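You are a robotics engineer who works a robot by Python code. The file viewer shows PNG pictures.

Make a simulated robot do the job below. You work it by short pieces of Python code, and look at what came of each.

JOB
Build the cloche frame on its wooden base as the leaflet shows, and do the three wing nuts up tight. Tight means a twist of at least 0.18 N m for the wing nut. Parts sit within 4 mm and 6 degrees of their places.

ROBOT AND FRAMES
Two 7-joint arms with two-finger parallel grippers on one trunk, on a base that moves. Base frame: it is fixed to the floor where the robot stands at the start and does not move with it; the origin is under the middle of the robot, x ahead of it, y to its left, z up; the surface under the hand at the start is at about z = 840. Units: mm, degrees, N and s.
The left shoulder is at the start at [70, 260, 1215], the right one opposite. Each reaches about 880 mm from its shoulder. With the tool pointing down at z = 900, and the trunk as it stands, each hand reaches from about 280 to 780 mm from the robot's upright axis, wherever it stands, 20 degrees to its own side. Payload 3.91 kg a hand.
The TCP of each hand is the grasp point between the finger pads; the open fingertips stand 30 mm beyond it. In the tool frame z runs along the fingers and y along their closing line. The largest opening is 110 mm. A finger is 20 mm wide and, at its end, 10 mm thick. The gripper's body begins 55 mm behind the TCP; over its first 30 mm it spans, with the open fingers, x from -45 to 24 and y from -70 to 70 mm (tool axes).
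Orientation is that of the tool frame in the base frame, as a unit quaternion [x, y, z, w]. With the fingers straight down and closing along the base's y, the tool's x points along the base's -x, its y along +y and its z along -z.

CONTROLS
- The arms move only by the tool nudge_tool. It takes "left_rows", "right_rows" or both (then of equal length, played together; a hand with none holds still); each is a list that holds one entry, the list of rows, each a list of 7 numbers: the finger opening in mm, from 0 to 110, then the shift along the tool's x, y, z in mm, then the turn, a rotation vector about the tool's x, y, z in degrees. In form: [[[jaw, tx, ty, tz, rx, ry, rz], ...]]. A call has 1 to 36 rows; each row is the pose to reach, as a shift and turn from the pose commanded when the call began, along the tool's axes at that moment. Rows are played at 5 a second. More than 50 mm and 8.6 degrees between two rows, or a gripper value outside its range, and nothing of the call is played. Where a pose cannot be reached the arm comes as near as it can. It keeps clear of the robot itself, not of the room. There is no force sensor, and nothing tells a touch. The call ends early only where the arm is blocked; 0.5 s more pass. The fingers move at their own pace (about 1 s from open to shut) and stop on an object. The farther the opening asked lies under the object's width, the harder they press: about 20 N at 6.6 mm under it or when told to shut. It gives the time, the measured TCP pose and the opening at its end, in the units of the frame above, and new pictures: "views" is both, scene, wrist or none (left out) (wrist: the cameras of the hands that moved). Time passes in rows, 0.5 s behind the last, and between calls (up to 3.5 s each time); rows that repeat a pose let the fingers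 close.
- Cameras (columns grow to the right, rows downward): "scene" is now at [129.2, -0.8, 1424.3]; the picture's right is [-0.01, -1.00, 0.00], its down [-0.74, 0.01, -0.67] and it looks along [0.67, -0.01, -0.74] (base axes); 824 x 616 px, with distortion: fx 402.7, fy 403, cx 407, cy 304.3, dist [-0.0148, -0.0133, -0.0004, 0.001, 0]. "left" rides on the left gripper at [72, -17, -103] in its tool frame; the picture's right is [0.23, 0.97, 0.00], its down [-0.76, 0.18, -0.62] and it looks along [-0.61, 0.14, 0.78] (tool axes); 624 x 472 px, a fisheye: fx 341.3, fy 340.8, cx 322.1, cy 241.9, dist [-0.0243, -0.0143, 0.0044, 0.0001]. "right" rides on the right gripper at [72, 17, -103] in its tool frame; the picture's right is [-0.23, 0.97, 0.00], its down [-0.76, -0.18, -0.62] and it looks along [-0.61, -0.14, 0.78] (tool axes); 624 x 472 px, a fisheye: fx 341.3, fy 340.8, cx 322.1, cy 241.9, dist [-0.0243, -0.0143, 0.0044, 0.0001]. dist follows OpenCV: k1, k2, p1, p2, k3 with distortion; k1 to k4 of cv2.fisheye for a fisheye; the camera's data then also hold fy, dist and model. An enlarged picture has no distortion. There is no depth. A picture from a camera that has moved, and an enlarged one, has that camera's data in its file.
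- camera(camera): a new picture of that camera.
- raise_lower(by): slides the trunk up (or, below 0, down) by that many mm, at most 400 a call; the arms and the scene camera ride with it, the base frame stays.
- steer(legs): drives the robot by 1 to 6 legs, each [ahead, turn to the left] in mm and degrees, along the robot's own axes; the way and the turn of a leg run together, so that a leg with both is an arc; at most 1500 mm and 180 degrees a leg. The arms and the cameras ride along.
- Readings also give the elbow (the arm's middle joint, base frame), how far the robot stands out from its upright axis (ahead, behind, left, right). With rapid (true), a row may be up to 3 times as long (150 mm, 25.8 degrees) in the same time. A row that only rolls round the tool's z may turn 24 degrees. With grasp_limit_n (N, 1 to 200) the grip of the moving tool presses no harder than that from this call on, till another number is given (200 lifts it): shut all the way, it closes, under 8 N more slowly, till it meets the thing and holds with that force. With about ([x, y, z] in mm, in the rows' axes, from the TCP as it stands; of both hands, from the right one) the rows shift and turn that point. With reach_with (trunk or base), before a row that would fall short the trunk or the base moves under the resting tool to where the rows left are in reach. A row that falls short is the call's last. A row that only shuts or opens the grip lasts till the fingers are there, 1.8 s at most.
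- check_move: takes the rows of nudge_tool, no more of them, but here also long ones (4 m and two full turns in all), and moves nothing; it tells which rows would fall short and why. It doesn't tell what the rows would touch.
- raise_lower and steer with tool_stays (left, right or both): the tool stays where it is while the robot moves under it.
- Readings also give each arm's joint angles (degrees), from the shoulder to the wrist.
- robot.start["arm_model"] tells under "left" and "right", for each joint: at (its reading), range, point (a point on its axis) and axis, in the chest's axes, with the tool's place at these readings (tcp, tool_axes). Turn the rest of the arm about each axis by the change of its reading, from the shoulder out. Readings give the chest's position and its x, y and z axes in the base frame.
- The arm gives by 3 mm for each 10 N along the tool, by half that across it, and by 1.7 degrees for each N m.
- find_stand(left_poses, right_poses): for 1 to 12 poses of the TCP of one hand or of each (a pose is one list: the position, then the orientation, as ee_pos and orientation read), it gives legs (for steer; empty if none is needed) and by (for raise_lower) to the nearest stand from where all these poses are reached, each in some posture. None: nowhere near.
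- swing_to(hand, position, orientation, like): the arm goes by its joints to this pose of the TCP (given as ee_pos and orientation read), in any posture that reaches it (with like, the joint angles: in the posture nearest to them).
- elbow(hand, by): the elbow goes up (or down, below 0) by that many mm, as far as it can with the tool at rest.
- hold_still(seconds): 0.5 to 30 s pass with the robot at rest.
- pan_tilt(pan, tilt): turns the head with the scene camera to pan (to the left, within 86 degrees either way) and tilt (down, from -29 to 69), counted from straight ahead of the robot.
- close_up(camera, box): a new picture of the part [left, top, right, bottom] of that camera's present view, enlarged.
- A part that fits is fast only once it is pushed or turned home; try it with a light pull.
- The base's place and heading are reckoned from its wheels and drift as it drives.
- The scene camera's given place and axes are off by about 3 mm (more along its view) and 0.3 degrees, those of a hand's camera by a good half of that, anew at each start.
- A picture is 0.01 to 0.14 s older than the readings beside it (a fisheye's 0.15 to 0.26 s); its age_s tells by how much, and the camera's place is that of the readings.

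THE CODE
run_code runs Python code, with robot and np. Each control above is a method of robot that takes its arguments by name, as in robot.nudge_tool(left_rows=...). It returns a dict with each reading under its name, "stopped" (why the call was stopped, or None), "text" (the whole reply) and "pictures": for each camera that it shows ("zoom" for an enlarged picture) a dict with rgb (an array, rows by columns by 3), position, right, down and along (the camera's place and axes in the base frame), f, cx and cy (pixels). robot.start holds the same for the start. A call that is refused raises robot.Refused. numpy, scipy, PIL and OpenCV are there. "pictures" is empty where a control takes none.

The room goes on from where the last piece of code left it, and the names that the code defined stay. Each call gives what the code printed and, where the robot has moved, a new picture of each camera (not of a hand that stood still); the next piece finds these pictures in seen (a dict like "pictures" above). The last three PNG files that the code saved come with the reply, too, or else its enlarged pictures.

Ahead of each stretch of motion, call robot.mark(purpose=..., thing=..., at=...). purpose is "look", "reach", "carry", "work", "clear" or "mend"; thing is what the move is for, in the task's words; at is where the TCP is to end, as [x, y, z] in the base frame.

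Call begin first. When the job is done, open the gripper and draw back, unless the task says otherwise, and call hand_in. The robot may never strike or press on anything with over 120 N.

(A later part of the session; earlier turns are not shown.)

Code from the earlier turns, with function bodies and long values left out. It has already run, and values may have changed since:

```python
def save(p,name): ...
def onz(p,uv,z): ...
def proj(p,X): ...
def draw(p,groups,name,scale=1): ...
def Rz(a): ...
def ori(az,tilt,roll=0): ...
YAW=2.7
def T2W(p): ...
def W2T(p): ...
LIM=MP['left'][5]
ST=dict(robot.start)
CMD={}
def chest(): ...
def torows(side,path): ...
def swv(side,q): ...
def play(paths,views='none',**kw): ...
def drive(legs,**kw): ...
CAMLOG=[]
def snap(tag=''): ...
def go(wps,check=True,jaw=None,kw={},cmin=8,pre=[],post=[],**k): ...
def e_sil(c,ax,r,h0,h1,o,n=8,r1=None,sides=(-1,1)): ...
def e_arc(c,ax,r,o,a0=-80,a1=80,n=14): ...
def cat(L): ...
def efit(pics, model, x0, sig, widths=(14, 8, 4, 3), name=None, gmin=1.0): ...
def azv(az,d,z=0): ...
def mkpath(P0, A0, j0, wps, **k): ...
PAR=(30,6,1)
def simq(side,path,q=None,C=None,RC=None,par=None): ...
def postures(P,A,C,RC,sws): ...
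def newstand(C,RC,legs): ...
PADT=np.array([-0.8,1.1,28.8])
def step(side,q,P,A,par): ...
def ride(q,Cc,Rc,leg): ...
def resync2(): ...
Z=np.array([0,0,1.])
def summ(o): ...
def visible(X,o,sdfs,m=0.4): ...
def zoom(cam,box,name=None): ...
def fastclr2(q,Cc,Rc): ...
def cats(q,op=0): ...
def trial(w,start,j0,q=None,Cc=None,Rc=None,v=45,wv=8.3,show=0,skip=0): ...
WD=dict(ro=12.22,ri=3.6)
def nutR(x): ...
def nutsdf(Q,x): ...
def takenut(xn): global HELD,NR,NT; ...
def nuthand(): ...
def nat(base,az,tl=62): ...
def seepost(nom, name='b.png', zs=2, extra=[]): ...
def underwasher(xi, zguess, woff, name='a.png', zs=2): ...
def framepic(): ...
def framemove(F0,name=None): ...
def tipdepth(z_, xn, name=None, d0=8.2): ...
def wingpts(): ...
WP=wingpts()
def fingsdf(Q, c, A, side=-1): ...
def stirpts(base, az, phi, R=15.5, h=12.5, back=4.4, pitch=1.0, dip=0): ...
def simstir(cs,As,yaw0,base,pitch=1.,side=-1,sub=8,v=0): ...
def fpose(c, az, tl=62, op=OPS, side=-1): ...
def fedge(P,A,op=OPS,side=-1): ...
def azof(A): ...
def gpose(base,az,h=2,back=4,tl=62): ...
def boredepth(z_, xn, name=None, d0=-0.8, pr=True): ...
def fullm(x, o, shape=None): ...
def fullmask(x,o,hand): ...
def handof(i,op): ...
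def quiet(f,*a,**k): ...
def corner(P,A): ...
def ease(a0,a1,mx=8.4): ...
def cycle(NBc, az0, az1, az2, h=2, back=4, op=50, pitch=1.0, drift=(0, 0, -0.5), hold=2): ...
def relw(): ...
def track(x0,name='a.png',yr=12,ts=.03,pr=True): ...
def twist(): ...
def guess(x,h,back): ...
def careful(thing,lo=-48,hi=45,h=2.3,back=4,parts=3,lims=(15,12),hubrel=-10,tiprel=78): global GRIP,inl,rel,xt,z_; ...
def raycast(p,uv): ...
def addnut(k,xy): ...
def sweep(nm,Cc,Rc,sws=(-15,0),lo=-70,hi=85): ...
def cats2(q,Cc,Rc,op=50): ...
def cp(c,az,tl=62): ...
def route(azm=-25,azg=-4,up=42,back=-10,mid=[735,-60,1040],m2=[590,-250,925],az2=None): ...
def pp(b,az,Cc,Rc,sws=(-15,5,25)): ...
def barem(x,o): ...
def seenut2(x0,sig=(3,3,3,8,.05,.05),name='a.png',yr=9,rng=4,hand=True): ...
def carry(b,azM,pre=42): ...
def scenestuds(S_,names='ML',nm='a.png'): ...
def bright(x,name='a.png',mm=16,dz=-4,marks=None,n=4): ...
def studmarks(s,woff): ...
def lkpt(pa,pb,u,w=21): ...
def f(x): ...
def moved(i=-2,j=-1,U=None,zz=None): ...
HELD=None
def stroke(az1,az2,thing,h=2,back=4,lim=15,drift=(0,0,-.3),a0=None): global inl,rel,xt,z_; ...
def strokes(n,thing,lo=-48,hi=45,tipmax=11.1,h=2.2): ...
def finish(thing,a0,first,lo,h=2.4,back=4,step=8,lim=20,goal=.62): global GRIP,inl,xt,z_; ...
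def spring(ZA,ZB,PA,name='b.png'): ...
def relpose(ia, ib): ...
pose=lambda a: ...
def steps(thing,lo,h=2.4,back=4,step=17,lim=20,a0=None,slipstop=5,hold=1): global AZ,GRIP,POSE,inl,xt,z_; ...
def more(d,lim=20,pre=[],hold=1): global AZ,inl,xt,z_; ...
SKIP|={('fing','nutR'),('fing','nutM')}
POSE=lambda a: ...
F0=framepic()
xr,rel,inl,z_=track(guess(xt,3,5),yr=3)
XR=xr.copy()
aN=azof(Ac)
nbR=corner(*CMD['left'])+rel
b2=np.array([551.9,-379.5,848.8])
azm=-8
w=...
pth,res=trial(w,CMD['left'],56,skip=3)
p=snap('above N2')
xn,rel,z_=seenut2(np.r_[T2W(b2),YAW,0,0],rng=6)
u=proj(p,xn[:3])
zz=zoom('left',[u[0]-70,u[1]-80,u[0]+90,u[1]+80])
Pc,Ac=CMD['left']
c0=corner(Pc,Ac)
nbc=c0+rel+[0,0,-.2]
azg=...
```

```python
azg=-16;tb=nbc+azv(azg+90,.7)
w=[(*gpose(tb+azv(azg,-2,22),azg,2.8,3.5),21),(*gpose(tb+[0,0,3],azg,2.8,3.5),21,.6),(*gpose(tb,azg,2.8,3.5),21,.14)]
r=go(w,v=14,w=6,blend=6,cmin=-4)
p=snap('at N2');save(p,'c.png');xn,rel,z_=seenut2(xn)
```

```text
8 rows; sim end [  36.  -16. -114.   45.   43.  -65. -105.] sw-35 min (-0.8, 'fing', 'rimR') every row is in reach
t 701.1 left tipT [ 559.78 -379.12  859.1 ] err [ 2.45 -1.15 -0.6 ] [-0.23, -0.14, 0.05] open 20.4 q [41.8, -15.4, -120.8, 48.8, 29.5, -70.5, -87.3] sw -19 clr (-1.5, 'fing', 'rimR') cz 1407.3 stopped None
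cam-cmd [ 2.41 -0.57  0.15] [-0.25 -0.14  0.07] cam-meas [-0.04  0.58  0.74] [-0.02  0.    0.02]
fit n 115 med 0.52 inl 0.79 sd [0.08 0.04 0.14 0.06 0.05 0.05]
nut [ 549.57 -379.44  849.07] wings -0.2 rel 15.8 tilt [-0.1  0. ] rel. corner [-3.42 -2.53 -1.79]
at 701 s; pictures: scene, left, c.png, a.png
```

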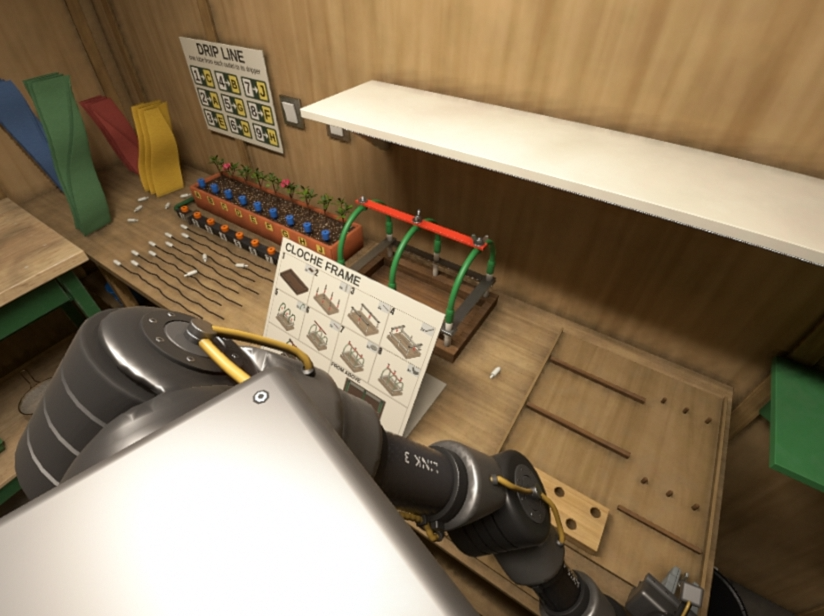

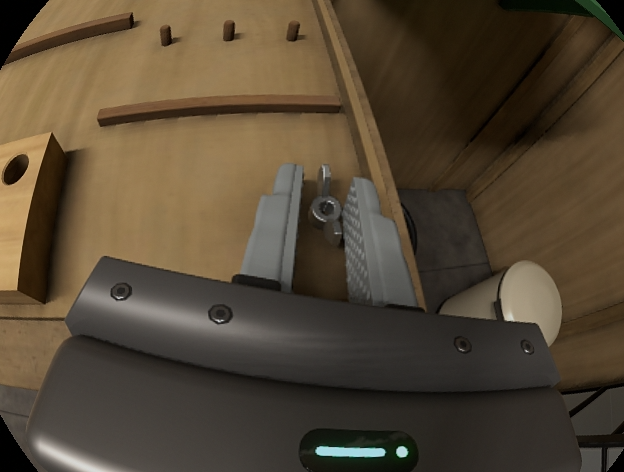

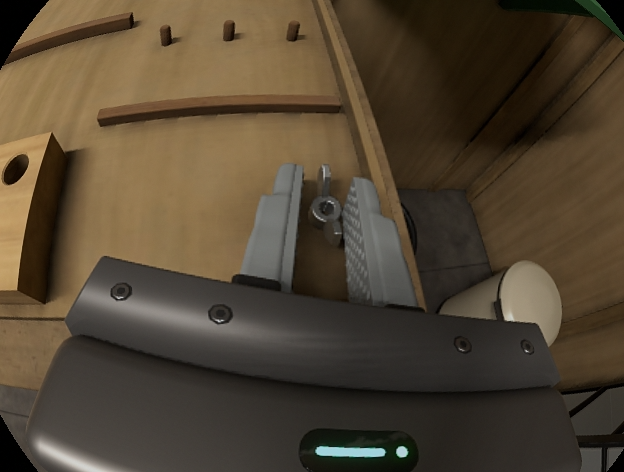

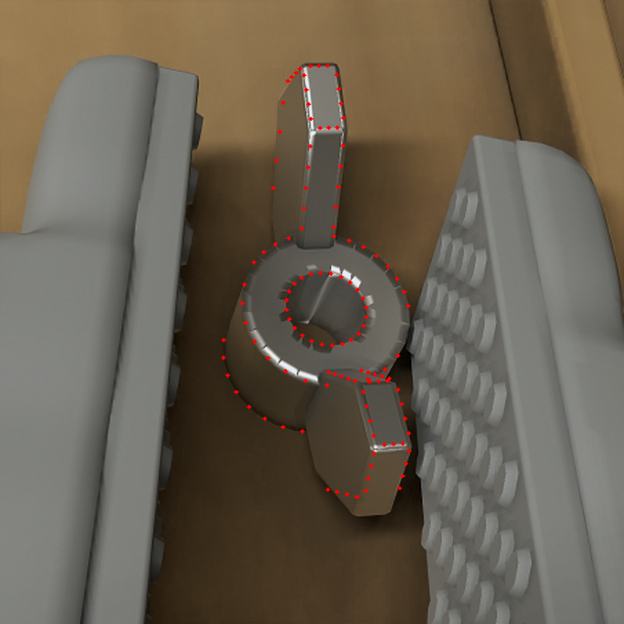

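```python
Pc,Ac=CMD['left'];Pg=Pc+T2W(Rz(azof(Ac))@[0.2,-1.8,.6])
r=play({'left':[(21,Pg,Ac),(0,Pg,Ac),(0,Pg,Ac),(0,Pg,Ac)]},grasp_limit_n=20)
p=snap('N2 gripped');xn,rel,z_=seenut2(xn,sig=(2,2,2,8,2,2))
Cc,Rc=chest()
def carryL(b,azL,pre=42):
    return [(*nat([825,215,1126],22),0),(*nat(b+azv(azL,-pre-32)+[-14,-10,0],azL-14),0),(*nat(b+azv(azL,-pre-3),azL),0),(*nat(b+azv(azL,-pre),azL),0,.15)]
print(ST['left_opening'])
```

```text
t 702.8 left tipT [ 560.12 -380.85  860.2 ] err [ 3.07 -1.18 -0.1 ] [-0.19, -0.14, 0.21] open 12.4 q [43.9, -15.7, -122.7, 50.1, 23.0, -72.3, -79.6] sw -14 clr (0.8, 'fing', 'rimR') cz 1407.4 stopped None
cam-cmd [ 1.54 -1.19 -0.15] [-0.24 -0.15  0.11] cam-meas [-1.53 -0.   -0.05] [-0.06 -0.   -0.1 ]
fit n 68 med 0.45 inl 0.71 sd [0.15 0.08 0.22 0.08 0.18 0.15]
nut [ 548.82 -379.22  849.35] wings 0.6 rel 16.6 tilt [-0.7  0.1] rel. corner [-3.74  0.09 -1.82]
12.4
at 703 s; pictures: scene, left, a.png
```

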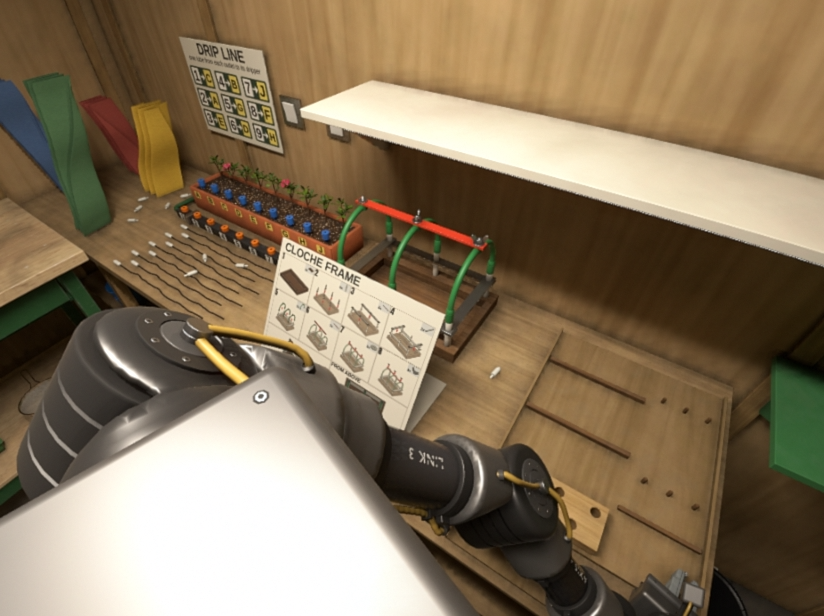

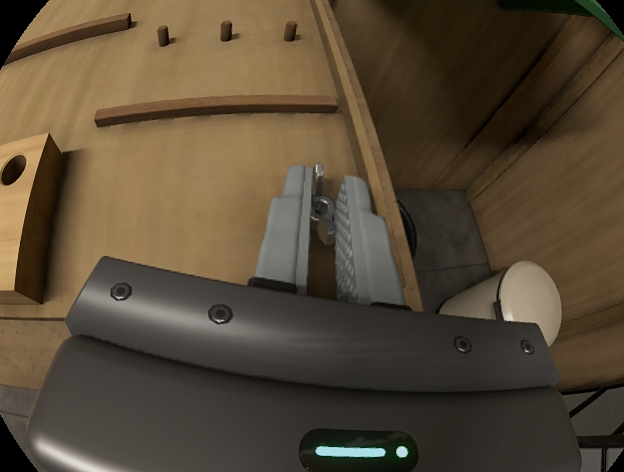

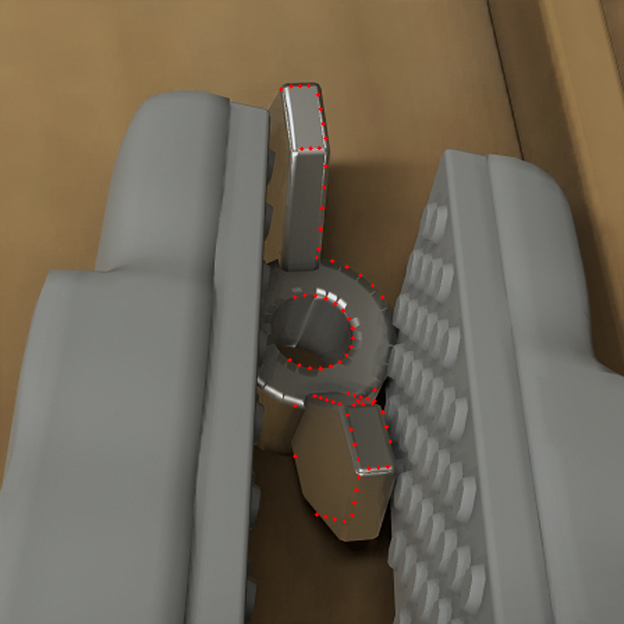

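```python
takenut(xn);SKIP-={('fing','nutR'),('fing','nutM')};Pc,Ac=CMD['left']
w1=[(Pc+[0,0,6],Ac,0,.25),(Pc+T2W([2,8,40]),Ac,0,.7),(*nat([610,-250,965],-14),0),(*nat([660,-90,1050],-8),0)]
pth,res=trial(w1,CMD['left'],0,skip=3)
azL=72;Lb=np.array([882.5,495.5,1124.])
def carryL(b,azL,pre=42):
    return [(*nat([815,120,1126],10),0),(*nat([822,330,1127],azL-30),0),(*nat(b+azv(azL,-pre-28)+[-14,0,1],azL-9),0),(*nat(b+azv(azL,-pre-3),azL),0),(*nat(b+azv(azL,-pre),azL),0,.15)]
for o_ in res:
    C2_,R2b,st_,m=ride(o_[-1][0],Cc,Rc,[100,0]);print(m,corner(*st_));pth2,res2=trial(carryL(Lb,azL),st_,0,q=o_[-1][0],Cc=C2_,Rc=R2b,show=2 if o_ is res[0] else 0)
H_=HELD;HELD=None;b=np.r_[Lb[:2],1113.]
for o_ in res2:
    az=np.r_[ease(azL,-26),ease(-26,82),ease(82,-15)];o3=simq('left',[(50,*gpose(b,a)) for a in az],o_[-1][0],C2_,R2b,PAR)
    print(' | '.join('%d: %d%s/%s j%d%s'%(a,*[(c[0],c[1][:3],c[2][:5]) for c in[cats2(x[0],C2_,R2b)]][0],np.minimum(x[0]-LIM[:,0],LIM[:,1]-x[0]).min(),'' if x[1]<.5 else ' X') for a,x in zip(az,o3) if a<-5 or a>62))
HELD=H_
```

```text
12 66body/rimN e0 j3:8 dq8 sw26 [  83.   27. -138.  120.   28.  -93.  -72.]
   12 66body/rimN e0 j3:9 dq8 sw25 [  83.   27. -137.  120.   26.  -93.  -71.]
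(61.6, 'elb', 'shelf') [ 759.46 -119.66 1051.79]
   17 3cam/lamp e0 j5:1 dq27 sw-30 [  33.   55.  -37.   72.   63.  -90. -145.]
   17 3cam/lamp e0 j5:1 dq32 sw-31 [  34.   54.  -37.   72.   65.  -90. -147.]
[ 767. -108. 1065.] [  84.   28. -138.  121.   27.  -93.  -71.] 27 (63.3, 'elb', 'shelf')
[ 784.  -38. 1086.] [  87.   39. -138.  125.   22.  -91.  -68.] 28 (82.0, 'elb', 'shelf')
[ 805.   44. 1112.] [  89.   53. -136.  128.   24.  -87.  -76.] 26 (65.8, 'body', 'leaf')
[ 823.  127. 1136.] [  73.   63. -121.  126.   67.  -83. -124.] 14 (44.6, 'fing', 'nutR')
[ 826.  218. 1137.] [  59.   68. -103.  122.   75.  -87. -134.] 9 (32.6, 'fing', 'nutR')
[ 828.  309. 1138.] [  35.   69.  -69.  113.   82.  -90. -149.] -2 (20.3, 'w5', 'leaf')
[ 841.  390. 1137.] [  25.   63.  -46.   98.   78.  -92. -153.] -15 (16.9, 'cam', 'shelf')
[ 865.  453. 1135.] [  32.   56.  -39.   77.   69.  -91. -150.] -28 (3.1, 'cam', 'lamp')
[ 872.  464. 1135.] [  34.   54.  -37.   72.   65.  -90. -147.] -32 (3.5, 'cam', 'lamp')
(61.4, 'elb', 'shelf') [ 759.46 -119.65 1051.8 ]
   17 3cam/lamp e0 j5:1 dq27 sw-30 [  33.   55.  -37.   72.   63.  -90. -145.]
   17 3cam/lamp e0 j5:1 dq32 sw-31 [  34.   54.  -37.   72.   65.  -90. -147.]
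68: 18bod/ridge j22 | -11: 54bod/hoopL j11 | -19: 49w5/brk j5 | -24: 26w5/brk j23 | -25: 26w5/brk j24 | -22: 31w5/brk j21 | -13: 54bod/hoopL j16 | -5: 53bod/hoopL j25 | 67: 18bod/ridge j37 | 75: 18bod/ridge j31 | 80: 18bod/ridge j28 | 82: 18bod/ridge j27 | 78: 18bod/ridge j29 | 70: 18bod/ridge j35 | 62: 20bod/ridge j35 | -8: 53bod/hoopL j18 | -13: 54bod/hoopL j13 | -14: 54bod/hoopL j12
68: 18bod/ridge j21 | -11: 54bod/hoopL j11 | -19: 49w5/brk j5 | -24: 26w5/brk j23 | -25: 26w5/brk j24 | -22: 31w5/brk j21 | -13: 54bod/hoopL j16 | -5: 53bod/hoopL j25 | 67: 18bod/ridge j37 | 75: 18bod/ridge j31 | 80: 18bod/ridge j28 | 82: 18bod/ridge j27 | 78: 18bod/ridge j29 | 70: 18bod/ridge j35 | 62: 20bod/ridge j35 | -8: 53bod/hoopL j18 | -13: 54bod/hoopL j13 | -14: 54bod/hoopL j12
at 703 s; pictures: none, as the robot has not moved
```

```python
w1=[(Pc+[0,0,6],Ac,0,.25),(Pc+T2W([2,6,52]),Ac,0,.5)]
pth,res=trial(w1,CMD['left'],0,skip=3);q1=res[0][-1][0]
def routeL(a1,a2,a3,a4,azL,pre=42):
    b=Lb;return [(*nat([730,-215,975],a1),0),(*nat([790,-30,1050],a2),0),(*nat([820,125,1127],a3),0),(*nat([826,330,1127],a4),0),(*nat(b+azv(azL,-pre-28)+[-14,0,1],azL-12),0),(*nat(b+azv(azL,-pre-3),azL),0),(*nat(b+azv(azL,-pre),azL),0,.15)]
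for dr in(100,):
  C2_,R2b,st_,m=ride(q1,Cc,Rc,[dr,0]);print(m,corner(*st_))
  for a in((-25,-20,-5,20),(-20,-14,0,30),(-35,-30,-15,15),(-30,-25,-10,25)):
    print(a);pth2,res2=trial(routeL(*a,70),st_,0,q=q1,Cc=C2_,Rc=R2b)
```

```text
5 37fing/rimR e0 j2:11 dq1 sw-10 [  51.  -11. -121.   66.   25.  -82.  -84.]
   5 37fing/rimR e0 j2:11 dq1 sw-10 [  51.  -11. -121.   66.   26.  -82.  -84.]
(39.4, 'held', 'rimR') [ 648.53 -402.13  903.23]
(-25, -20, -5, 20)
   27 -10l56/shelf e0 j3:0 dq21 sw40 [  90.   61. -114.   69.  -78.  -53.   12.]
   27 -9l56/shelf e0 j3:0 dq21 sw41 [  91.   60. -116.   70.  -78.  -52.   13.]
(-20, -14, 0, 30)
   25 -9l56/shelf e21 j3:0 dq107 sw43 [  93.   60. -120.   70.  -77.  -51.   14.]
   25 -10l56/shelf e16 j3:0 dq119 sw46 [  95.   59. -124.   70.  -76.  -49.   15.]
(-35, -30, -15, 15)
   27 -10l56/shelf e0 j3:0 dq22 sw40 [  90.   61. -114.   69.  -78.  -53.   12.]
   27 -9l56/shelf e0 j3:1 dq23 sw41 [  91.   60. -116.   70.  -78.  -52.   13.]
(-30, -25, -10, 25)
   26 -10l56/shelf e0 j3:1 dq20 sw40 [  91.   61. -114.   69.  -78.  -53.   12.]
   26 -9l56/shelf e0 j3:0 dq21 sw41 [  92.   60. -117.   70.  -78.  -52.   13.]
at 703 s; pictures: none, as the robot has not moved
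```

```python
def simstay(q,pose,Cc,Rc,leg,par,n=8):
    out=[]
    for f in np.linspace(0,1,n+1)[1:]:
        C2,R2=newstand(Cc,Rc,[leg[0]*f,leg[1]*f]);o=simq('left',[(0,*pose)],q,C2,R2,par)[0];q=o[0];out.append(o)
    return out,C2,R2
def routeL2(azL,a1=-12,a2=2,a3=30,pre=42,first=[640,-300,915]):
    b=Lb;return [(Pc+[0,0,6],Ac,0,.25),(Pc+T2W([4,8,42]),Ac,0,.7),(*nat(first,-12),0),(*nat([745,-70,1045],a1),0),(*nat([812,110,1126],a2),0),(*nat([826,330,1127],a3),0),(*nat(b+azv(azL,-pre-28)+[-14,0,1],azL-12),0),(*nat(b+azv(azL,-pre-3),azL),0),(*nat(b+azv(azL,-pre),azL),0,.15)]
for first in([640,-300,915],[660,-320,930]):
  for a3 in(20,35):
    print(first,a3);pth,res=trial(routeL2(66,a3=a3,first=first),CMD['left'],0,skip=4)
    for o_,par in zip(res,(PAR,'th')):
        o2,C2_,R2b=simstay(o_[-1][0],pth[-1][1:],Cc,Rc,[100,0],par);print('      stay',summ(o2),o2[-1][0].round())
```

```text
[640, -300, 915] 20
   28 3cam/lamp e0 j2:22 dq13 sw7 [ 67.  55. -67.  52. -48. -70. -42.]
   28 3cam/lamp e0 j2:22 dq14 sw15 [ 72.  54. -76.  50. -53. -66. -33.]
      stay -11l56/shelf e0 j5:9 dq3 sw4 [ 51.  66. -48.  75. -74. -77. -18.]
      stay -10w5/shelf e0 j5:7 dq3 sw14 [ 64.  67. -68.  74. -77. -70.  -8.]
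[640, -300, 915] 35
   27 3cam/lamp e0 j2:21 dq13 sw4 [ 65.  55. -64.  53. -46. -72. -45.]
   27 3cam/lamp e0 j2:21 dq14 sw12 [ 70.  54. -73.  51. -52. -67. -36.]
      stay -10w5/shelf e0 j5:11 dq3 sw1 [ 47.  66. -43.  75. -73. -79. -22.]
      stay -10l56/shelf e0 j5:7 dq3 sw12 [ 60.  67. -63.  74. -77. -72. -11.]
[660, -320, 930] 20
   29 3cam/lamp e0 j2:20 dq13 sw6 [ 66.  55. -66.  52. -47. -71. -43.]
   29 3cam/lamp e0 j2:20 dq14 sw15 [ 72.  54. -77.  50. -53. -66. -33.]
      stay -10l56/shelf e0 j5:10 dq3 sw3 [ 50.  66. -46.  75. -74. -77. -19.]
      stay -10w5/shelf e0 j5:7 dq3 sw14 [ 64.  67. -69.  74. -77. -70.  -8.]
[660, -320, 930] 35
   27 3cam/lamp e0 j2:20 dq13 sw3 [ 65.  55. -63.  53. -45. -72. -46.]
   27 3cam/lamp e0 j2:20 dq14 sw12 [ 70.  55. -73.  51. -52. -67. -36.]
      stay -10w5/shelf e0 j5:11 dq3 sw0 [ 46.  66. -41.  75. -72. -79. -23.]
      stay -10l56/shelf e0 j5:7 dq3 sw12 [ 60.  67. -63.  74. -77. -72. -11.]
at 703 s; pictures: none, as the robot has not moved
```

```python
def cyclesim(q,C2,R2,par,lo,hi,a0,n=3):
    global HELD
    H_=HELD;HELD=None;SK=set(SKIP);b=np.r_[Lb[:2],1113.];az=np.concatenate([np.r_[ease(a0 if i==0 else hi,lo),ease(lo,hi)] for i in range(n)])
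    o3=simq('left',[(50,*gpose(b,a)) for a in az],q,C2,R2,par);HELD=H_
    cl=min((cats2(x[0],C2,R2) for x in o3[::2]),key=lambda c:c[0]);Q=np.array([x[0] for x in o3]);M_=np.minimum(Q-LIM[:,0],LIM[:,1]-Q).min(0)
    return 'cycles: %d%s/%s j%d:%d e%.0f dq%d sw%d'%(cl[0],cl[1],cl[2],M_.argmin()+1,M_.min(),max(x[1] for x in o3),np.abs(np.diff(Q,axis=0)).max(),swv('left',Q[-1]))
pl=(Pc+T2W([2,6,52]),Ac)
for sw0 in(-30,-45):
    qs,sw,E=postures(*pl,Cc,Rc,[sw0])[0];print('elbow to',qs.round(),round(sw),E.round(),'from',[x[2].round() for x in postures(*pl,Cc,Rc,[-10])])
    C2_,R2b,st_,m=ride(qs,Cc,Rc,[100,0]);print(' drive first');pth2,res2=trial(routeL(-20,-14,0,30,70),st_,0,q=qs,Cc=C2_,Rc=R2b)
    print(' drive after');pth,res=trial(routeL2(66,a3=35)[2:],pl,0,q=qs)
    for o_,par in zip(res,(PAR,'th')):
        o2,C2_,R2b=simstay(o_[-1][0],pth[-1][1:],Cc,Rc,[100,0],par);print('      stay',summ(o2),o2[-1][0].round(),cyclesim(o2[-1][0],C2_,R2b,par,-18,72,66))
```

```text
elbow to [  41.  -12. -114.   59.   54.  -73. -118.] -31 [ 402.  -39. 1125.] from [array([ 446.,  -41., 1163.])]
 drive first
   25 -10w5/shelf e0 j5:0 dq19 sw36 [  87.   62. -107.   69.  -79.  -56.    9.]
   25 -10l56/shelf e0 j5:0 dq19 sw39 [  89.   61. -112.   69.  -78.  -54.   11.]
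 drive after
   25 3cam/lamp e0 j2:12 dq12 sw-15 [ 51.  55. -43.  59. -19. -79. -76.]
   25 3cam/lamp e0 j2:12 dq12 sw-10 [ 54.  55. -48.  58. -28. -78. -67.]
      stay 3cam/lamp e0 j6:27 dq4 sw-18 [ 22.  62. -13.  84. -31. -88. -69.] cycles: -10w5/shelf j1:0 e63 dq24 sw90
      stay 3cam/lamp e0 j6:29 dq4 sw-12 [ 30.  63. -20.  80. -55. -86. -46.] cycles: -8w5/shelf j5:27 e0 dq13 sw5
elbow to [  35.  -13. -106.   56.   62.  -65. -132.] -45 [ 374.  -39. 1108.] from [array([ 446.,  -41., 1163.])]
 drive first
   25 -8w5/shelf e0 j5:1 dq19 sw26 [ 77.  63. -90.  68. -81. -63.   4.]
   25 -10w5/shelf e0 j5:3 dq19 sw34 [  85.   62. -103.   69.  -80.  -58.    8.]
 drive after
   25 3cam/lamp e0 j2:11 dq13 sw-20 [ 48.  54. -40.  60.  -8. -80. -86.]
   25 3cam/lamp e0 j2:11 dq13 sw-18 [ 49.  54. -42.  60. -13. -80. -81.]
      stay 3cam/lamp e0 j6:26 dq3 sw-20 [ 19.  61. -13.  85. -14. -88. -83.] cycles: -10w5/shelf j1:0 e63 dq24 sw90
      stay 3cam/lamp e0 j6:27 dq4 sw-19 [ 22.  62. -13.  84. -28. -88. -72.] cycles: 18body/ridge j1:30 e0 dq15 sw-16
at 703 s; pictures: none, as the robot has not moved
```

```python
import time
def cyc2(q,C2,R2,par,lo,hi,n=4):
    b=np.r_[Lb[:2],1113.];az=np.concatenate([np.r_[ease(hi,lo),ease(lo,hi)] for i in range(n)]);Q=[];em=0;cl=99
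    for i,a in enumerate(az):
        P,A=gpose(b,a);q,e=step('left',q,R2.T@(P-C2),R2.T@A,par);Q.append(q);em=max(em,e)
        if i%2==0:cl=min(cl,fastclr2(q,C2,R2))
        if em>2:break
    Q=np.array(Q);M_=np.minimum(Q-LIM[:,0],LIM[:,1]-Q).min(0)
    return '%3d j%d:%2d e%d sw%3d'%(cl,M_.argmin()+1,M_.min(),em,swv('left',Q[-1]))
t0=time.time()
for d,dz in((0,0),(50,0),(50,-50),(100,0),(100,-50),(100,-100)):
    C2,R2=newstand(Cc,Rc,[d,0]);C2=C2+[0,0,dz]
    for lo in((-14,-20) if d else (-12,)):
        hi=lo+(90 if d else 84);out=[]
        for sw0 in(-28,-14):
            q=postures(*gpose(np.r_[Lb[:2],1113.],hi),C2,R2,[sw0])[0][0]
            out+=[cyc2(q,C2,R2,par,lo,hi,3) for par in(PAR,'th')]
        print(d,dz,lo,' | '.join(out),'%.0fs'%(time.time()-t0))
```

```text
0 0 -12  20 j4:15 e0 sw-55 |  21 j4:24 e0 sw-26 |  21 j4:30 e0 sw-23 |   9 j4:31 e0 sw  2 1s
50 0 -14  20 j7:27 e0 sw-36 |  21 j6:33 e0 sw-19 |  18 j6:33 e0 sw-17 |  -3 j6:35 e0 sw  0 1s
50 0 -20  20 j7:16 e0 sw-40 |  20 j7:12 e0 sw-47 |  21 j4:29 e0 sw-24 |  21 j4:34 e0 sw-11 2s
50 -50 -14  20 j7:21 e0 sw-32 |  21 j5:28 e0 sw-20 |   9 j6:30 e0 sw-15 |  -9 j5:32 e0 sw  0 2s
50 -50 -20  20 j7:16 e0 sw-33 |  21 j7:18 e0 sw-28 |  21 j6:31 e0 sw-23 |  20 j6:33 e0 sw-15 3s
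100 0 -14  20 j7:14 e0 sw-35 |  20 j7:25 e0 sw-21 |   6 j6:29 e0 sw-14 |  -8 j6:30 e0 sw -2 4s
100 0 -20  20 j7: 7 e0 sw-37 |  20 j7:20 e0 sw-22 |  -4 j1: 0 e2 sw 75 |  21 j6:32 e0 sw-15 4s
100 -50 -14  20 j5: 9 e0 sw-29 |  20 j5:14 e0 sw-24 |  -8 j6:27 e0 sw-13 | -10 j5:16 e0 sw -3 5s
100 -50 -20  20 j7: 8 e0 sw-30 |  21 j5:15 e0 sw-22 |  15 j6:28 e0 sw-20 |  14 j6:30 e0 sw-14 5s
100 -100 -14  16 j6:20 e0 sw-26 |   1 j6:20 e0 sw-24 | -10 j5:10 e0 sw-21 |  -9 j5: 1 e0 sw -2 6s
100 -100 -20  20 j6:24 e0 sw-25 |  18 j6:25 e0 sw-22 |   0 j5:14 e0 sw-20 |  -7 j5: 7 e0 sw -5 6s
at 703 s; pictures: none, as the robot has not moved
```

```python
def routeL3(azL,a0,a1,a2,a3,pre=42):
    b=Lb;return [(*nat([680,-290,935],a0),0),(*nat([765,-70,1045],a1),0),(*nat([816,110,1126],a2),0),(*nat([826,330,1127],a3),0),(*nat(b+azv(azL,-pre-28)+[-14,0,1],azL-12),0),(*nat(b+azv(azL,-pre-3),azL),0),(*nat(b+azv(azL,-pre),azL),0,.15)]
for sw0 in(None,-40,-55):
    qs,sw,E=postures(*pl,Cc,Rc,[sw0 or -10])[0];C2_,R2b,st_,m=ride(qs,Cc,Rc,[50,0]);print('sw',round(sw),E.round())
    for a in((-14,-12,2,35),(-25,-25,-10,35),(-10,0,15,45)):
        print(a);pth2,res2=trial(routeL3(68,*a),st_,0,q=qs,Cc=C2_,Rc=R2b)
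```

```text
sw -10 [ 446.  -41. 1163.]
(-14, -12, 2, 35)
   25 -10l56/shelf e0 j2:13 dq14 sw16 [ 70.  60. -75.  60. -68. -69. -18.]
   25 -10l56/shelf e0 j5:13 dq13 sw25 [ 78.  59. -89.  59. -70. -62. -10.]
(-25, -25, -10, 35)
   26 -10l56/shelf e0 j3:11 dq14 sw36 [  85.   57. -104.   59.  -70.  -55.   -3.]
   26 -10l56/shelf e0 j3:11 dq14 sw38 [  86.   56. -108.   59.  -70.  -53.   -1.]
(-10, 0, 15, 45)
   24 3cam/lamp e0 j2:13 dq16 sw-39 [  37.   49.  -30.   66.   51.  -81. -142.]
   24 3cam/lamp e0 j2:13 dq16 sw-37 [  36.   50.  -31.   67.   47.  -83. -137.]
sw -40 [ 383.  -39. 1113.]
(-14, -12, 2, 35)
   25 3cam/lamp e0 j5:11 dq18 sw-8 [ 48.  60. -39.  67. -47. -83. -50.]
   25 3cam/lamp e0 j5:11 dq18 sw-5 [ 51.  60. -43.  66. -51. -81. -44.]
(-25, -25, -10, 35)
   26 -8l56/shelf e0 j2:12 dq13 sw8 [ 64.  60. -63.  61. -64. -74. -25.]
   26 -9l56/shelf e0 j2:12 dq13 sw14 [ 69.  60. -72.  60. -67. -70. -19.]
(-10, 0, 15, 45)
   24 3cam/lamp e0 j5:1 dq17 sw-43 [  37.   47.  -29.   64.   56.  -80. -148.]
   24 3cam/lamp e0 j5:1 dq18 sw-41 [  37.   48.  -30.   65.   52.  -81. -144.]
sw -55 [ 354.  -40. 1098.]
(-14, -12, 2, 35)
   25 3cam/lamp e0 j2:10 dq19 sw-15 [ 41.  59. -32.  70. -30. -85. -66.]
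   25 3cam/lamp e0 j2:10 dq19 sw-14 [ 42.  59. -33.  70. -33. -85. -63.]
(-25, -25, -10, 35)
   26 -1w5/shelf e0 j2:11 dq12 sw0 [ 55.  60. -50.  64. -57. -79. -37.]
   26 -5w5/shelf e0 j2:11 dq12 sw1 [ 58.  60. -53.  63. -60. -77. -33.]
(-10, 0, 15, 45)
   24 3cam/lamp e12 j5:0 dq44 sw-44 [  37.   47.  -28.   64.   57.  -79. -149.]
   24 3cam/lamp e8 j5:0 dq58 sw-41 [  37.   48.  -30.   65.   53.  -81. -145.]
at 703 s; pictures: none, as the robot has not moved
```

```python
robot.mark(purpose='carry',thing='third wing nut',at=list(map(float,gpose(np.r_[Lb[:2],1113.5],68)[0])))
r=play({'left':[(0,Pc+T2W([.04*d,.1*d,d]),Ac) for d in(3,12,27,42,50,52)]})
p=snap('N2 lifted');xi=nuthand();xn,rel,z_=seenut2(xi,sig=(1,1,1,4,3,3),rng=0,name='b.png');takenut(xn)
if abs(xn[4:6]).max()<3 and ST['left_opening']>11:
    r=drive([[50,0]]);quiet(snap,'after drive');resync2()
    for a in((-11,-4,11,42),(-10,-2,13,44),(-12,-6,9,40)):
        print(a);pth2,res2=trial(routeL3(68,*a),CMD['left'],0)
    S_=robot.camera(camera='scene')['pictures']['scene'];print(scenestuds(S_,'L'))
```

```text
t 704.3 left tipT [ 558.54 -373.82  911.11] err [-0.58  0.7  -1.2 ] [-0.28, -0.13, 0.15] open 12.4 q [50.8, -11.6, -121.7, 66.2, 24.6, -81.8, -82.6] sw -10 clr (42.4, 'fing', 'rimR') cz 1407.4 stopped None
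cam-cmd [ 0.74 -0.34 -1.47] [-0.33 -0.18 -0.04] cam-meas [ 1.32 -1.04 -0.27] [-0.04 -0.05 -0.19]
fit n 67 med 0.26 inl 0.79 sd [0.12 0.07 0.18 0.07 0.19 0.13]
nut [ 549.97 -373.12  900.28] wings 0.4 rel 16.6 tilt [-0.6  0.2] rel. corner [-3.91  0.17 -1.59]
t 705.9 left tipT [ 610.89 -389.57  911.26] err [-0.01 -0.1  -1.1 ] [0.01, -0.32, 0.16] open 12.4 q [50.8, -11.7, -121.6, 66.1, 24.4, -82.0, -82.8] sw -10 clr (40.4, 'held', 'rimR') cz 1407.2 stopped None
t 705.9 right tipT [ 362.08 -713.85 1127.3 ] err [-0.77 -2.54  0.2 ] [-0.02, -0.11, 0.09] open 110.1 q [127.6, 69.2, -136.9, 116.8, -74.5, 6.3, 133.2] sw 30 clr (366.8, 'fing', 'rimN') cz 1407.2 stopped None
None [126.1, -122.0, -14.2] [126.2, -124.7, 1407.2] [[0.9698, -0.2439, -0.0001], [0.2439, 0.9698, 0.0009], [-0.0001, -0.0009, 1.0]]
resync by [-0.86 -0.38 -0.73]
(-11, -4, 11, 42)
   24 3cam/lamp e0 j2:12 dq25 sw-30 [  35.   53.  -32.   70.   32.  -85. -122.]
   24 3cam/lamp e0 j2:12 dq26 sw-29 [  35.   54.  -31.   71.   26.  -86. -117.]
(-10, -2, 13, 44)
   24 3cam/lamp e0 j2:12 dq20 sw-36 [  36.   51.  -31.   68.   45.  -83. -135.]
   24 3cam/lamp e0 j2:12 dq21 sw-34 [  35.   52.  -32.   69.   40.  -84. -131.]
(-12, -6, 9, 40)
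   24 3cam/lamp e0 j2:12 dq28 sw-25 [  34.   56.  -30.   73.   12.  -86. -104.]
   24 3cam/lamp e0 j2:12 dq28 sw-23 [ 35.  57. -30.  73.   4. -87. -97.]
{'L': array([ 881.86,  502.39, 1109.6 ])}
at 706 s; pictures: scene, right, left, b.png, La.png
```

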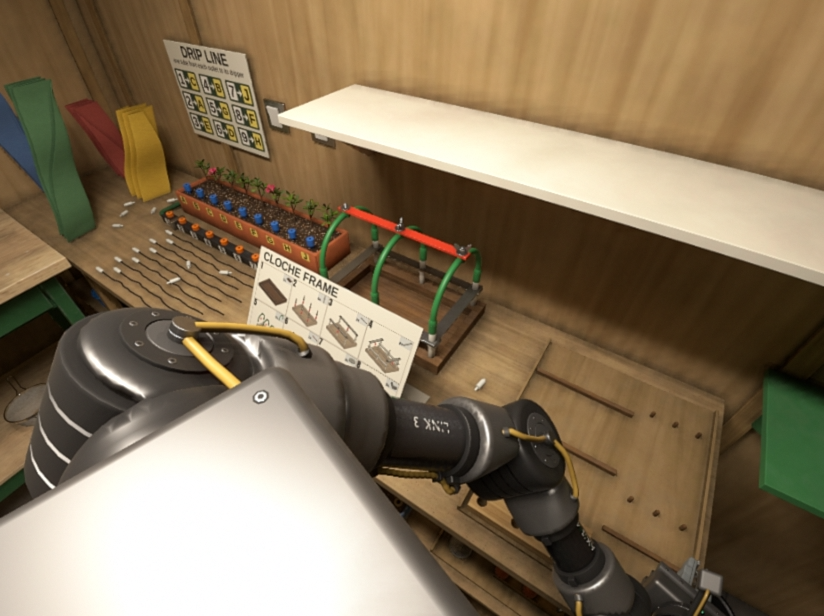

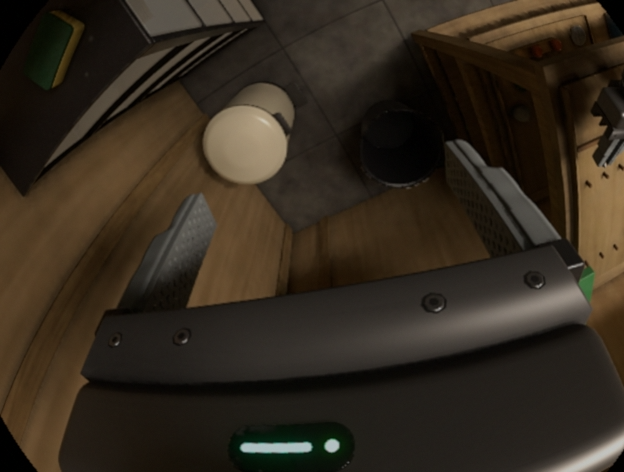

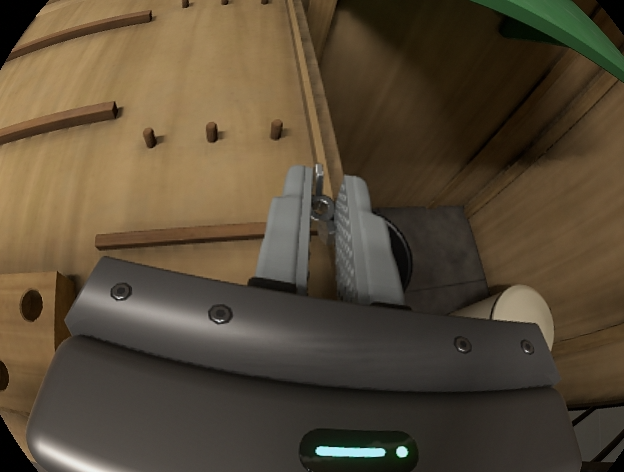

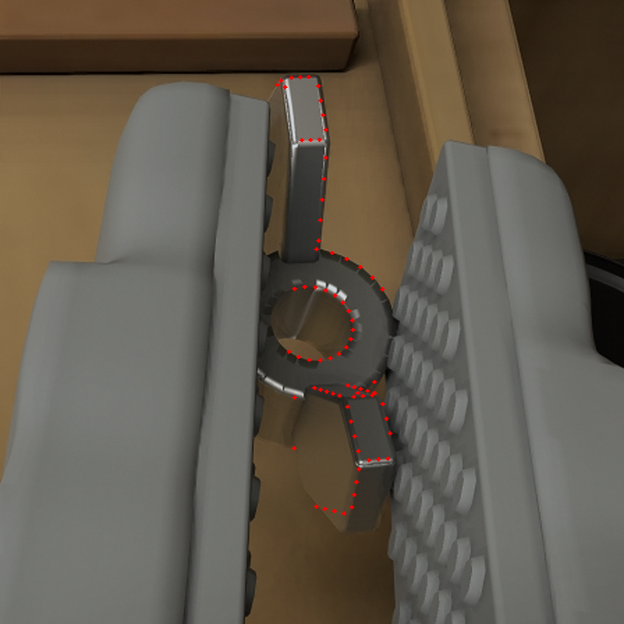

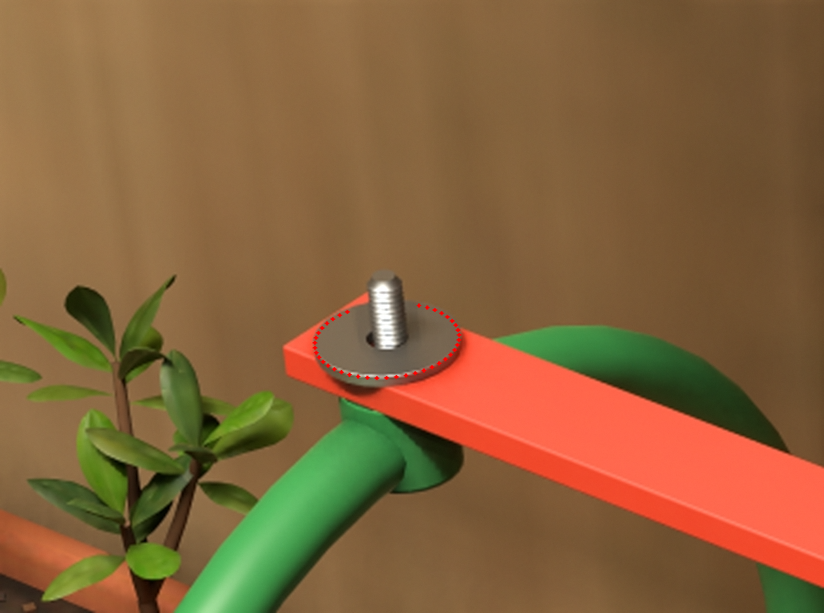

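```python
w=routeL3(68,-11,-4,11,42)
r=go(w[:3],v=45,w=8.3,blend=15,cmin=10)
for a3 in(36,42,48):
    print(a3);pth2,res2=trial(routeL3(68,-11,-4,11,a3)[3:],CMD['left'],0,show=1 if a3==42 else 0)
```

```text
16 rows; sim end [  30.   54.  -49.  118.   24.  -81. -123.] sw-21 min (44.2, 'fing', 'rimR') every row is in reach
t 709.7 left tipT [ 825.35  112.97 1136.8 ] err [-0.32  0.11  0.27] [0.01, 0.03, 0.11] open 12.5 q [30.4, 54.0, -48.8, 118.5, 24.4, -81.5, -123.7] sw -21 clr (52.8, 'cam', 'shelf') cz 1405.2 stopped None
36
   12 3cam/lamp e0 j4:25 dq10 sw-30 [  35.   54.  -32.   71.   30.  -86. -121.]
   12 3cam/lamp e0 j4:25 dq10 sw-29 [  35.   55.  -31.   71.   26.  -86. -117.]
42
   11 3cam/lamp e0 j4:26 dq10 sw-30 [  35.   54.  -32.   71.   32.  -85. -122.]
   11 3cam/lamp e0 j4:26 dq10 sw-29 [  35.   54.  -31.   71.   28.  -86. -119.]
[ 825.  126. 1136.] [  29.   55.  -48.  118.   25.  -82. -124.] -21 (44.0, 'fing', 'nutR')
[ 827.  159. 1137.] [  28.   56.  -46.  117.   26.  -83. -123.] -20 (27.1, 'held', 'nutR')
[ 829.  207. 1137.] [  25.   58.  -42.  115.   28.  -84. -123.] -20 (25.9, 'fing', 'nutR')
[ 830.  254. 1137.] [  22.   59.  -36.  112.   30.  -85. -124.] -20 (39.5, 'fing', 'ridge')
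[ 832.  301. 1137.] [  19.   59.  -30.  108.   31.  -85. -125.] -22 (32.6, 'held', 'nutM')
[ 834.  348. 1137.] [  17.   58.  -25.  103.   31.  -85. -126.] -24 (16.7, 'fing', 'nutM')
[ 841.  394. 1136.] [  18.   57.  -21.   96.   30.  -84. -126.] -27 (19.4, 'cam', 'shelf')
[ 849.  437. 1135.] [  21.   56.  -20.   87.   29.  -83. -125.] -29 (10.2, 'cam', 'shelf')
[ 863.  455. 1135.] [  31.   55.  -29.   77.   29.  -86. -121.] -29 (3.4, 'cam', 'lamp')
[ 870.  463. 1134.] [  35.   54.  -32.   71.   29.  -86. -119.] -30 (3.6, 'cam', 'lamp')
[ 870.  464. 1134.] [  35.   54.  -31.   71.   28.  -86. -119.] -30 (3.6, 'cam', 'lamp')
48
   11 3cam/lamp e0 j6:24 dq10 sw-31 [  35.   53.  -32.   70.   34.  -85. -125.]
   11 3cam/lamp e0 j6:24 dq10 sw-30 [  35.   54.  -32.   71.   32.  -85. -122.]
at 710 s; pictures: scene, left
```

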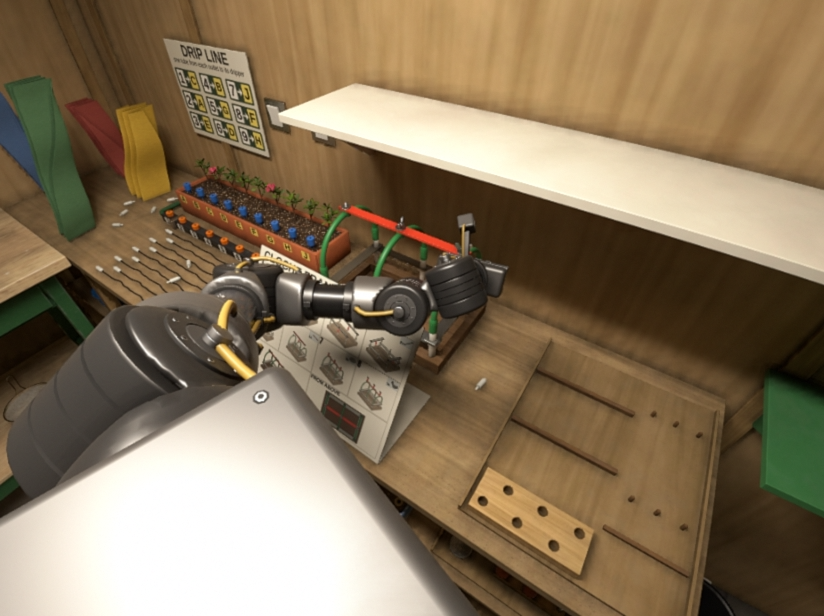

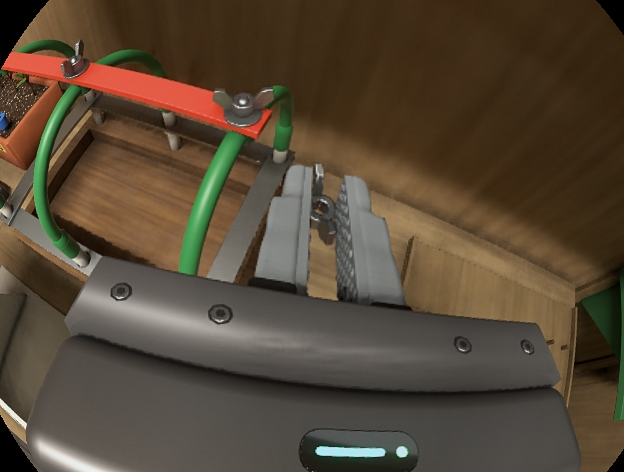

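```python
azL=68;w=routeL3(azL,-11,-4,11,38)[3:]
r=go(w,v=42,w=8.3,blend=15,cmin=1,post=[0])
print(cats(np.array(ST['left_joint angles']),14))
p=snap('before L');save(p,'c.png')
xi=nuthand();xn,rel,z_=seenut2(xi,sig=(1,1,1,4,2,2),rng=0)
st=seepost([882.5,495.5,1122.5],extra=[lambda Q:nutsdf(Q,xn)])
```

```text
13 rows; sim end [  35.   54.  -32.   71.   30.  -86. -121.] sw-30 min (3.4, 'cam', 'lamp') every row is in reach
t 712.7 left tipT [ 869.2   468.19 1134.8 ] err [-0.41  1.96  0.27] [0.02, 0.14, 0.1] open 12.5 q [34.8, 53.5, -31.9, 70.4, 32.9, -85.2, -122.9] sw -31 clr (3.7, 'cam', 'lamp') cz 1408.2 stopped None
arm 12/lamp fing 18/ridge body 22/nutM cam 3/lamp held 16/ridge
cam-cmd [-1.51  1.54  0.42] [0.12 0.07 0.1 ] cam-meas [-1.1  -0.42  0.15] [ 0.1  -0.07  0.  ]
fit n 68 med 0.38 inl 0.78 sd [0.07 0.11 0.17 0.08 0.14 0.17]
nut [ 865.39  458.18 1124.24] wings 84.6 rel 16.5 tilt [-0.3 -0.4] rel. corner [-3.83  0.03 -1.78]
  fit n 36 med 0.92 inl 0.47 sd [0.2  0.36 0.5  0.04 0.07]
  fit n 32 med 0.53 inl 0.66 sd [0.15 0.27 0.37 0.05 0.07]
stud tip [ 883.23  492.48 1121.25] [ 0.42 -0.78]
at 713 s; pictures: scene, left, c.png, a.png, b.png
```

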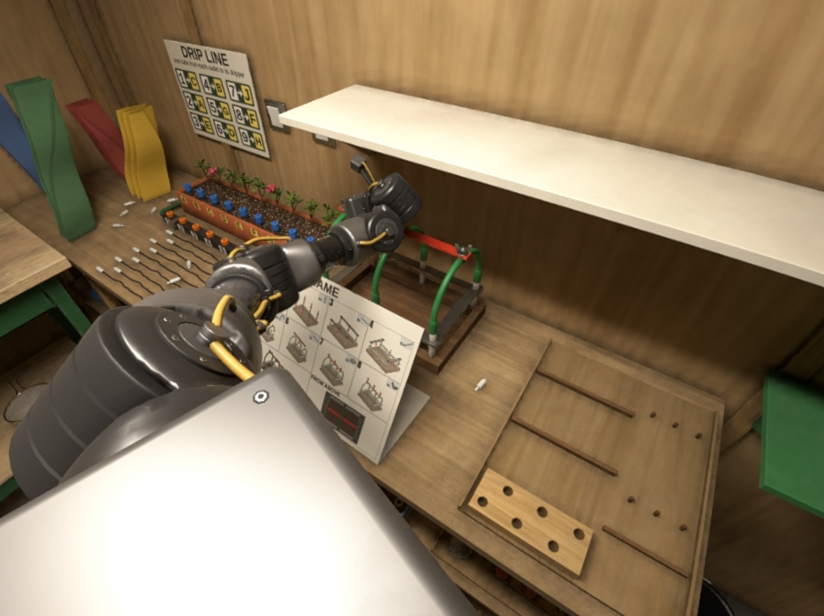

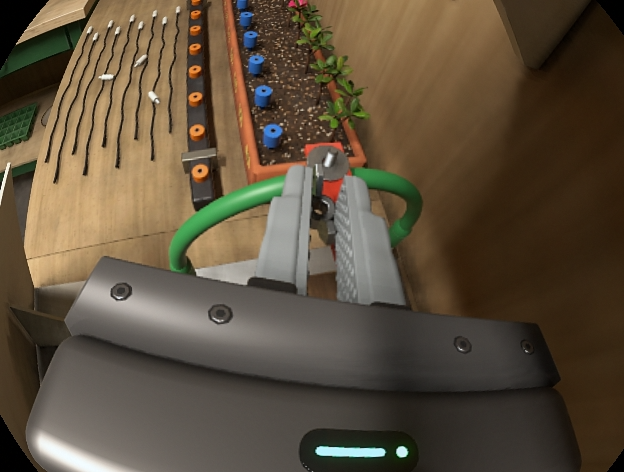

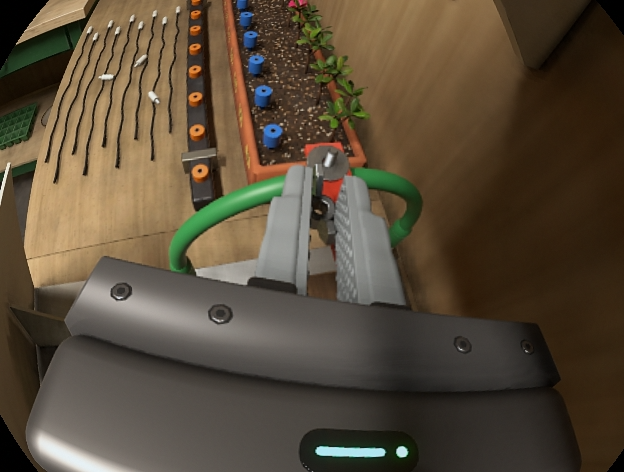

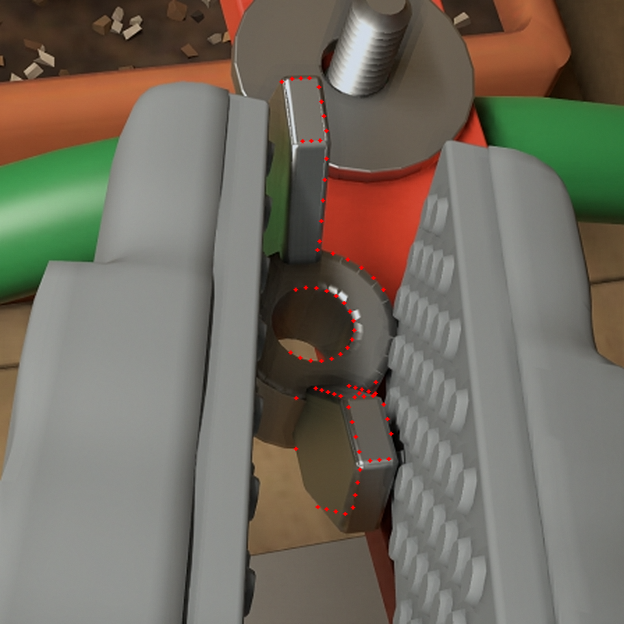

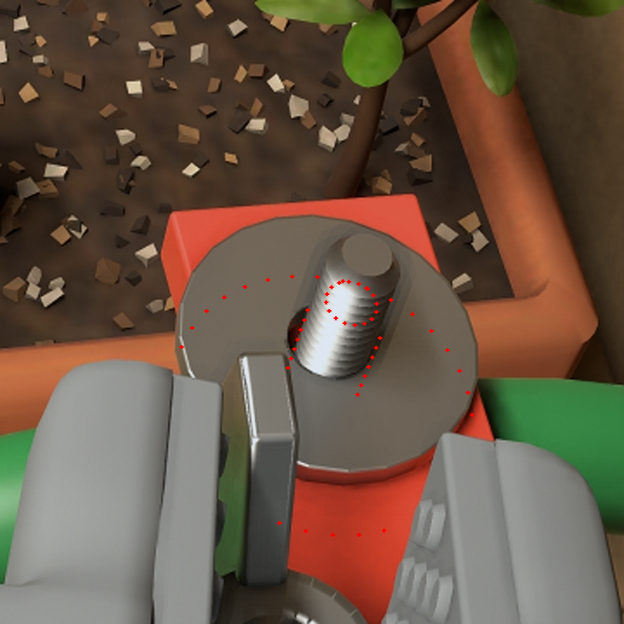

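```python
p=CAMLOG[-1][-1];c=T2W(np.array([882.5,495.5,1122.5]));u=proj(p,c-[0,0,8]);h=18*p['f']/np.linalg.norm(c-p['position']);zs=zoom('left',[u[0]-h,u[1]-h,u[0]+h,u[1]+h]);o=np.array(p['position'])
x=np.r_[onz(zs,np.array([367.,255]),1122.8),-.5,.2]
m0=lambda x,o,k:cat([e_sil(x[:3],Z,2.95,-10,-2.5,o,7),e_arc(x[:3],Z,1.97,o,-180,160,16),e_arc(x[:3]+[x[3],x[4],-12],Z,WD['ro'],o,-180,170,48)])
for wd in((10,7,5),(4,3)):
    ms=visible(m0(x,o,0)[0],o,[handof(-1,12.5),lambda Q:nutsdf(Q,xn)]);x=efit([zs],lambda x,o,k:tuple(v[ms] for v in m0(x,o,k)),x,[3,3,2,.6,.6],widths=wd,name='b.png')
st=x[:3].copy();WOFF=x[3:].copy();print(W2T(st),WOFF,W2T(st-xn[:3]))
```

```text
fit n 62 med 0.45 inl 0.84 sd [0.07 0.12 0.16 0.03 0.04]
  fit n 60 med 0.27 inl 0.95 sd [0.08 0.12 0.16 0.03 0.04]
[ 884.54  494.87 1123.75] [0.1  0.88] [19.16 36.7  -0.49]
at 713 s; pictures: b.png
```

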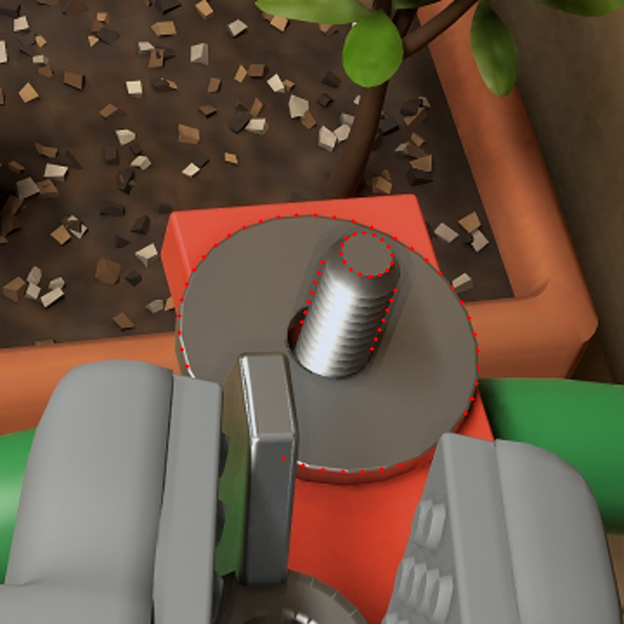

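```python
takenut(xn);d=W2T(st-xn[:3]);d[2]=.6
Pc,Ac=CMD['left'];w=[(Pc+T2W(d*[.45,.45,1]),Ac,0),(Pc+T2W(d*[.96,.96,1]),Ac,0),(Pc+T2W(d),Ac,0,.12)]
r=go(w,v=12,w=5,blend=5,cmin=-1.5,post=[0])
p=snap('over L');save(p,'c.png')
xi=nuthand();xn,rel,z_=seenut2(xi,sig=(1,1,1,4,2,2),rng=0)
st2=underwasher(xn,xn[2]-1.1-12,WOFF,name='a.png',zs=.3);zb=bright(xn,'b.png');o=np.array(zb['position']);draw(zb,studmarks(st2,WOFF),'b.png');print(W2T(st2-xn[:3])@Rz(azL))
```

```text
8 rows; sim end [  38.   51.  -26.   60.   27.  -76. -124.] sw-38 min (0.8, 'held', 'hoopL') every row is in reach
t 714.4 left tipT [ 888.23  504.1  1134.93] err [-0.56  1.11 -0.33] [0.25, -0.02, 0.14] open 12.5 q [37.6, 51.2, -26.0, 60.3, 26.7, -76.5, -123.6] sw -37 clr (2.2, 'held', 'hoopL') cz 1408.2 stopped None
cam-cmd [-0.86  2.83  1.08] [0.17 0.04 0.05] cam-meas [-0.3   1.73  1.41] [-0.08  0.06 -0.09]
fit n 70 med 0.42 inl 0.71 sd [0.08 0.12 0.2  0.09 0.14 0.17]
nut [ 885.26  496.23 1125.49] wings 84.5 rel 16.4 tilt [-0.2 -0.6] rel. corner [-3.77  0.01 -1.82]
  fit n 7 med 0.32 inl 1.00 sd [0.17 0.11 0.3 ]
  fit n 6 med 0.34 inl 1.00 sd [0.21 0.11 0.3 ]
stud tip [ 884.96  496.68 1124.39] stud - nut base [-0.3   0.45 -1.1 ]
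[ 0.31  0.45 -1.1 ]
at 714 s; pictures: scene, left, c.png, a.png, b.png
```

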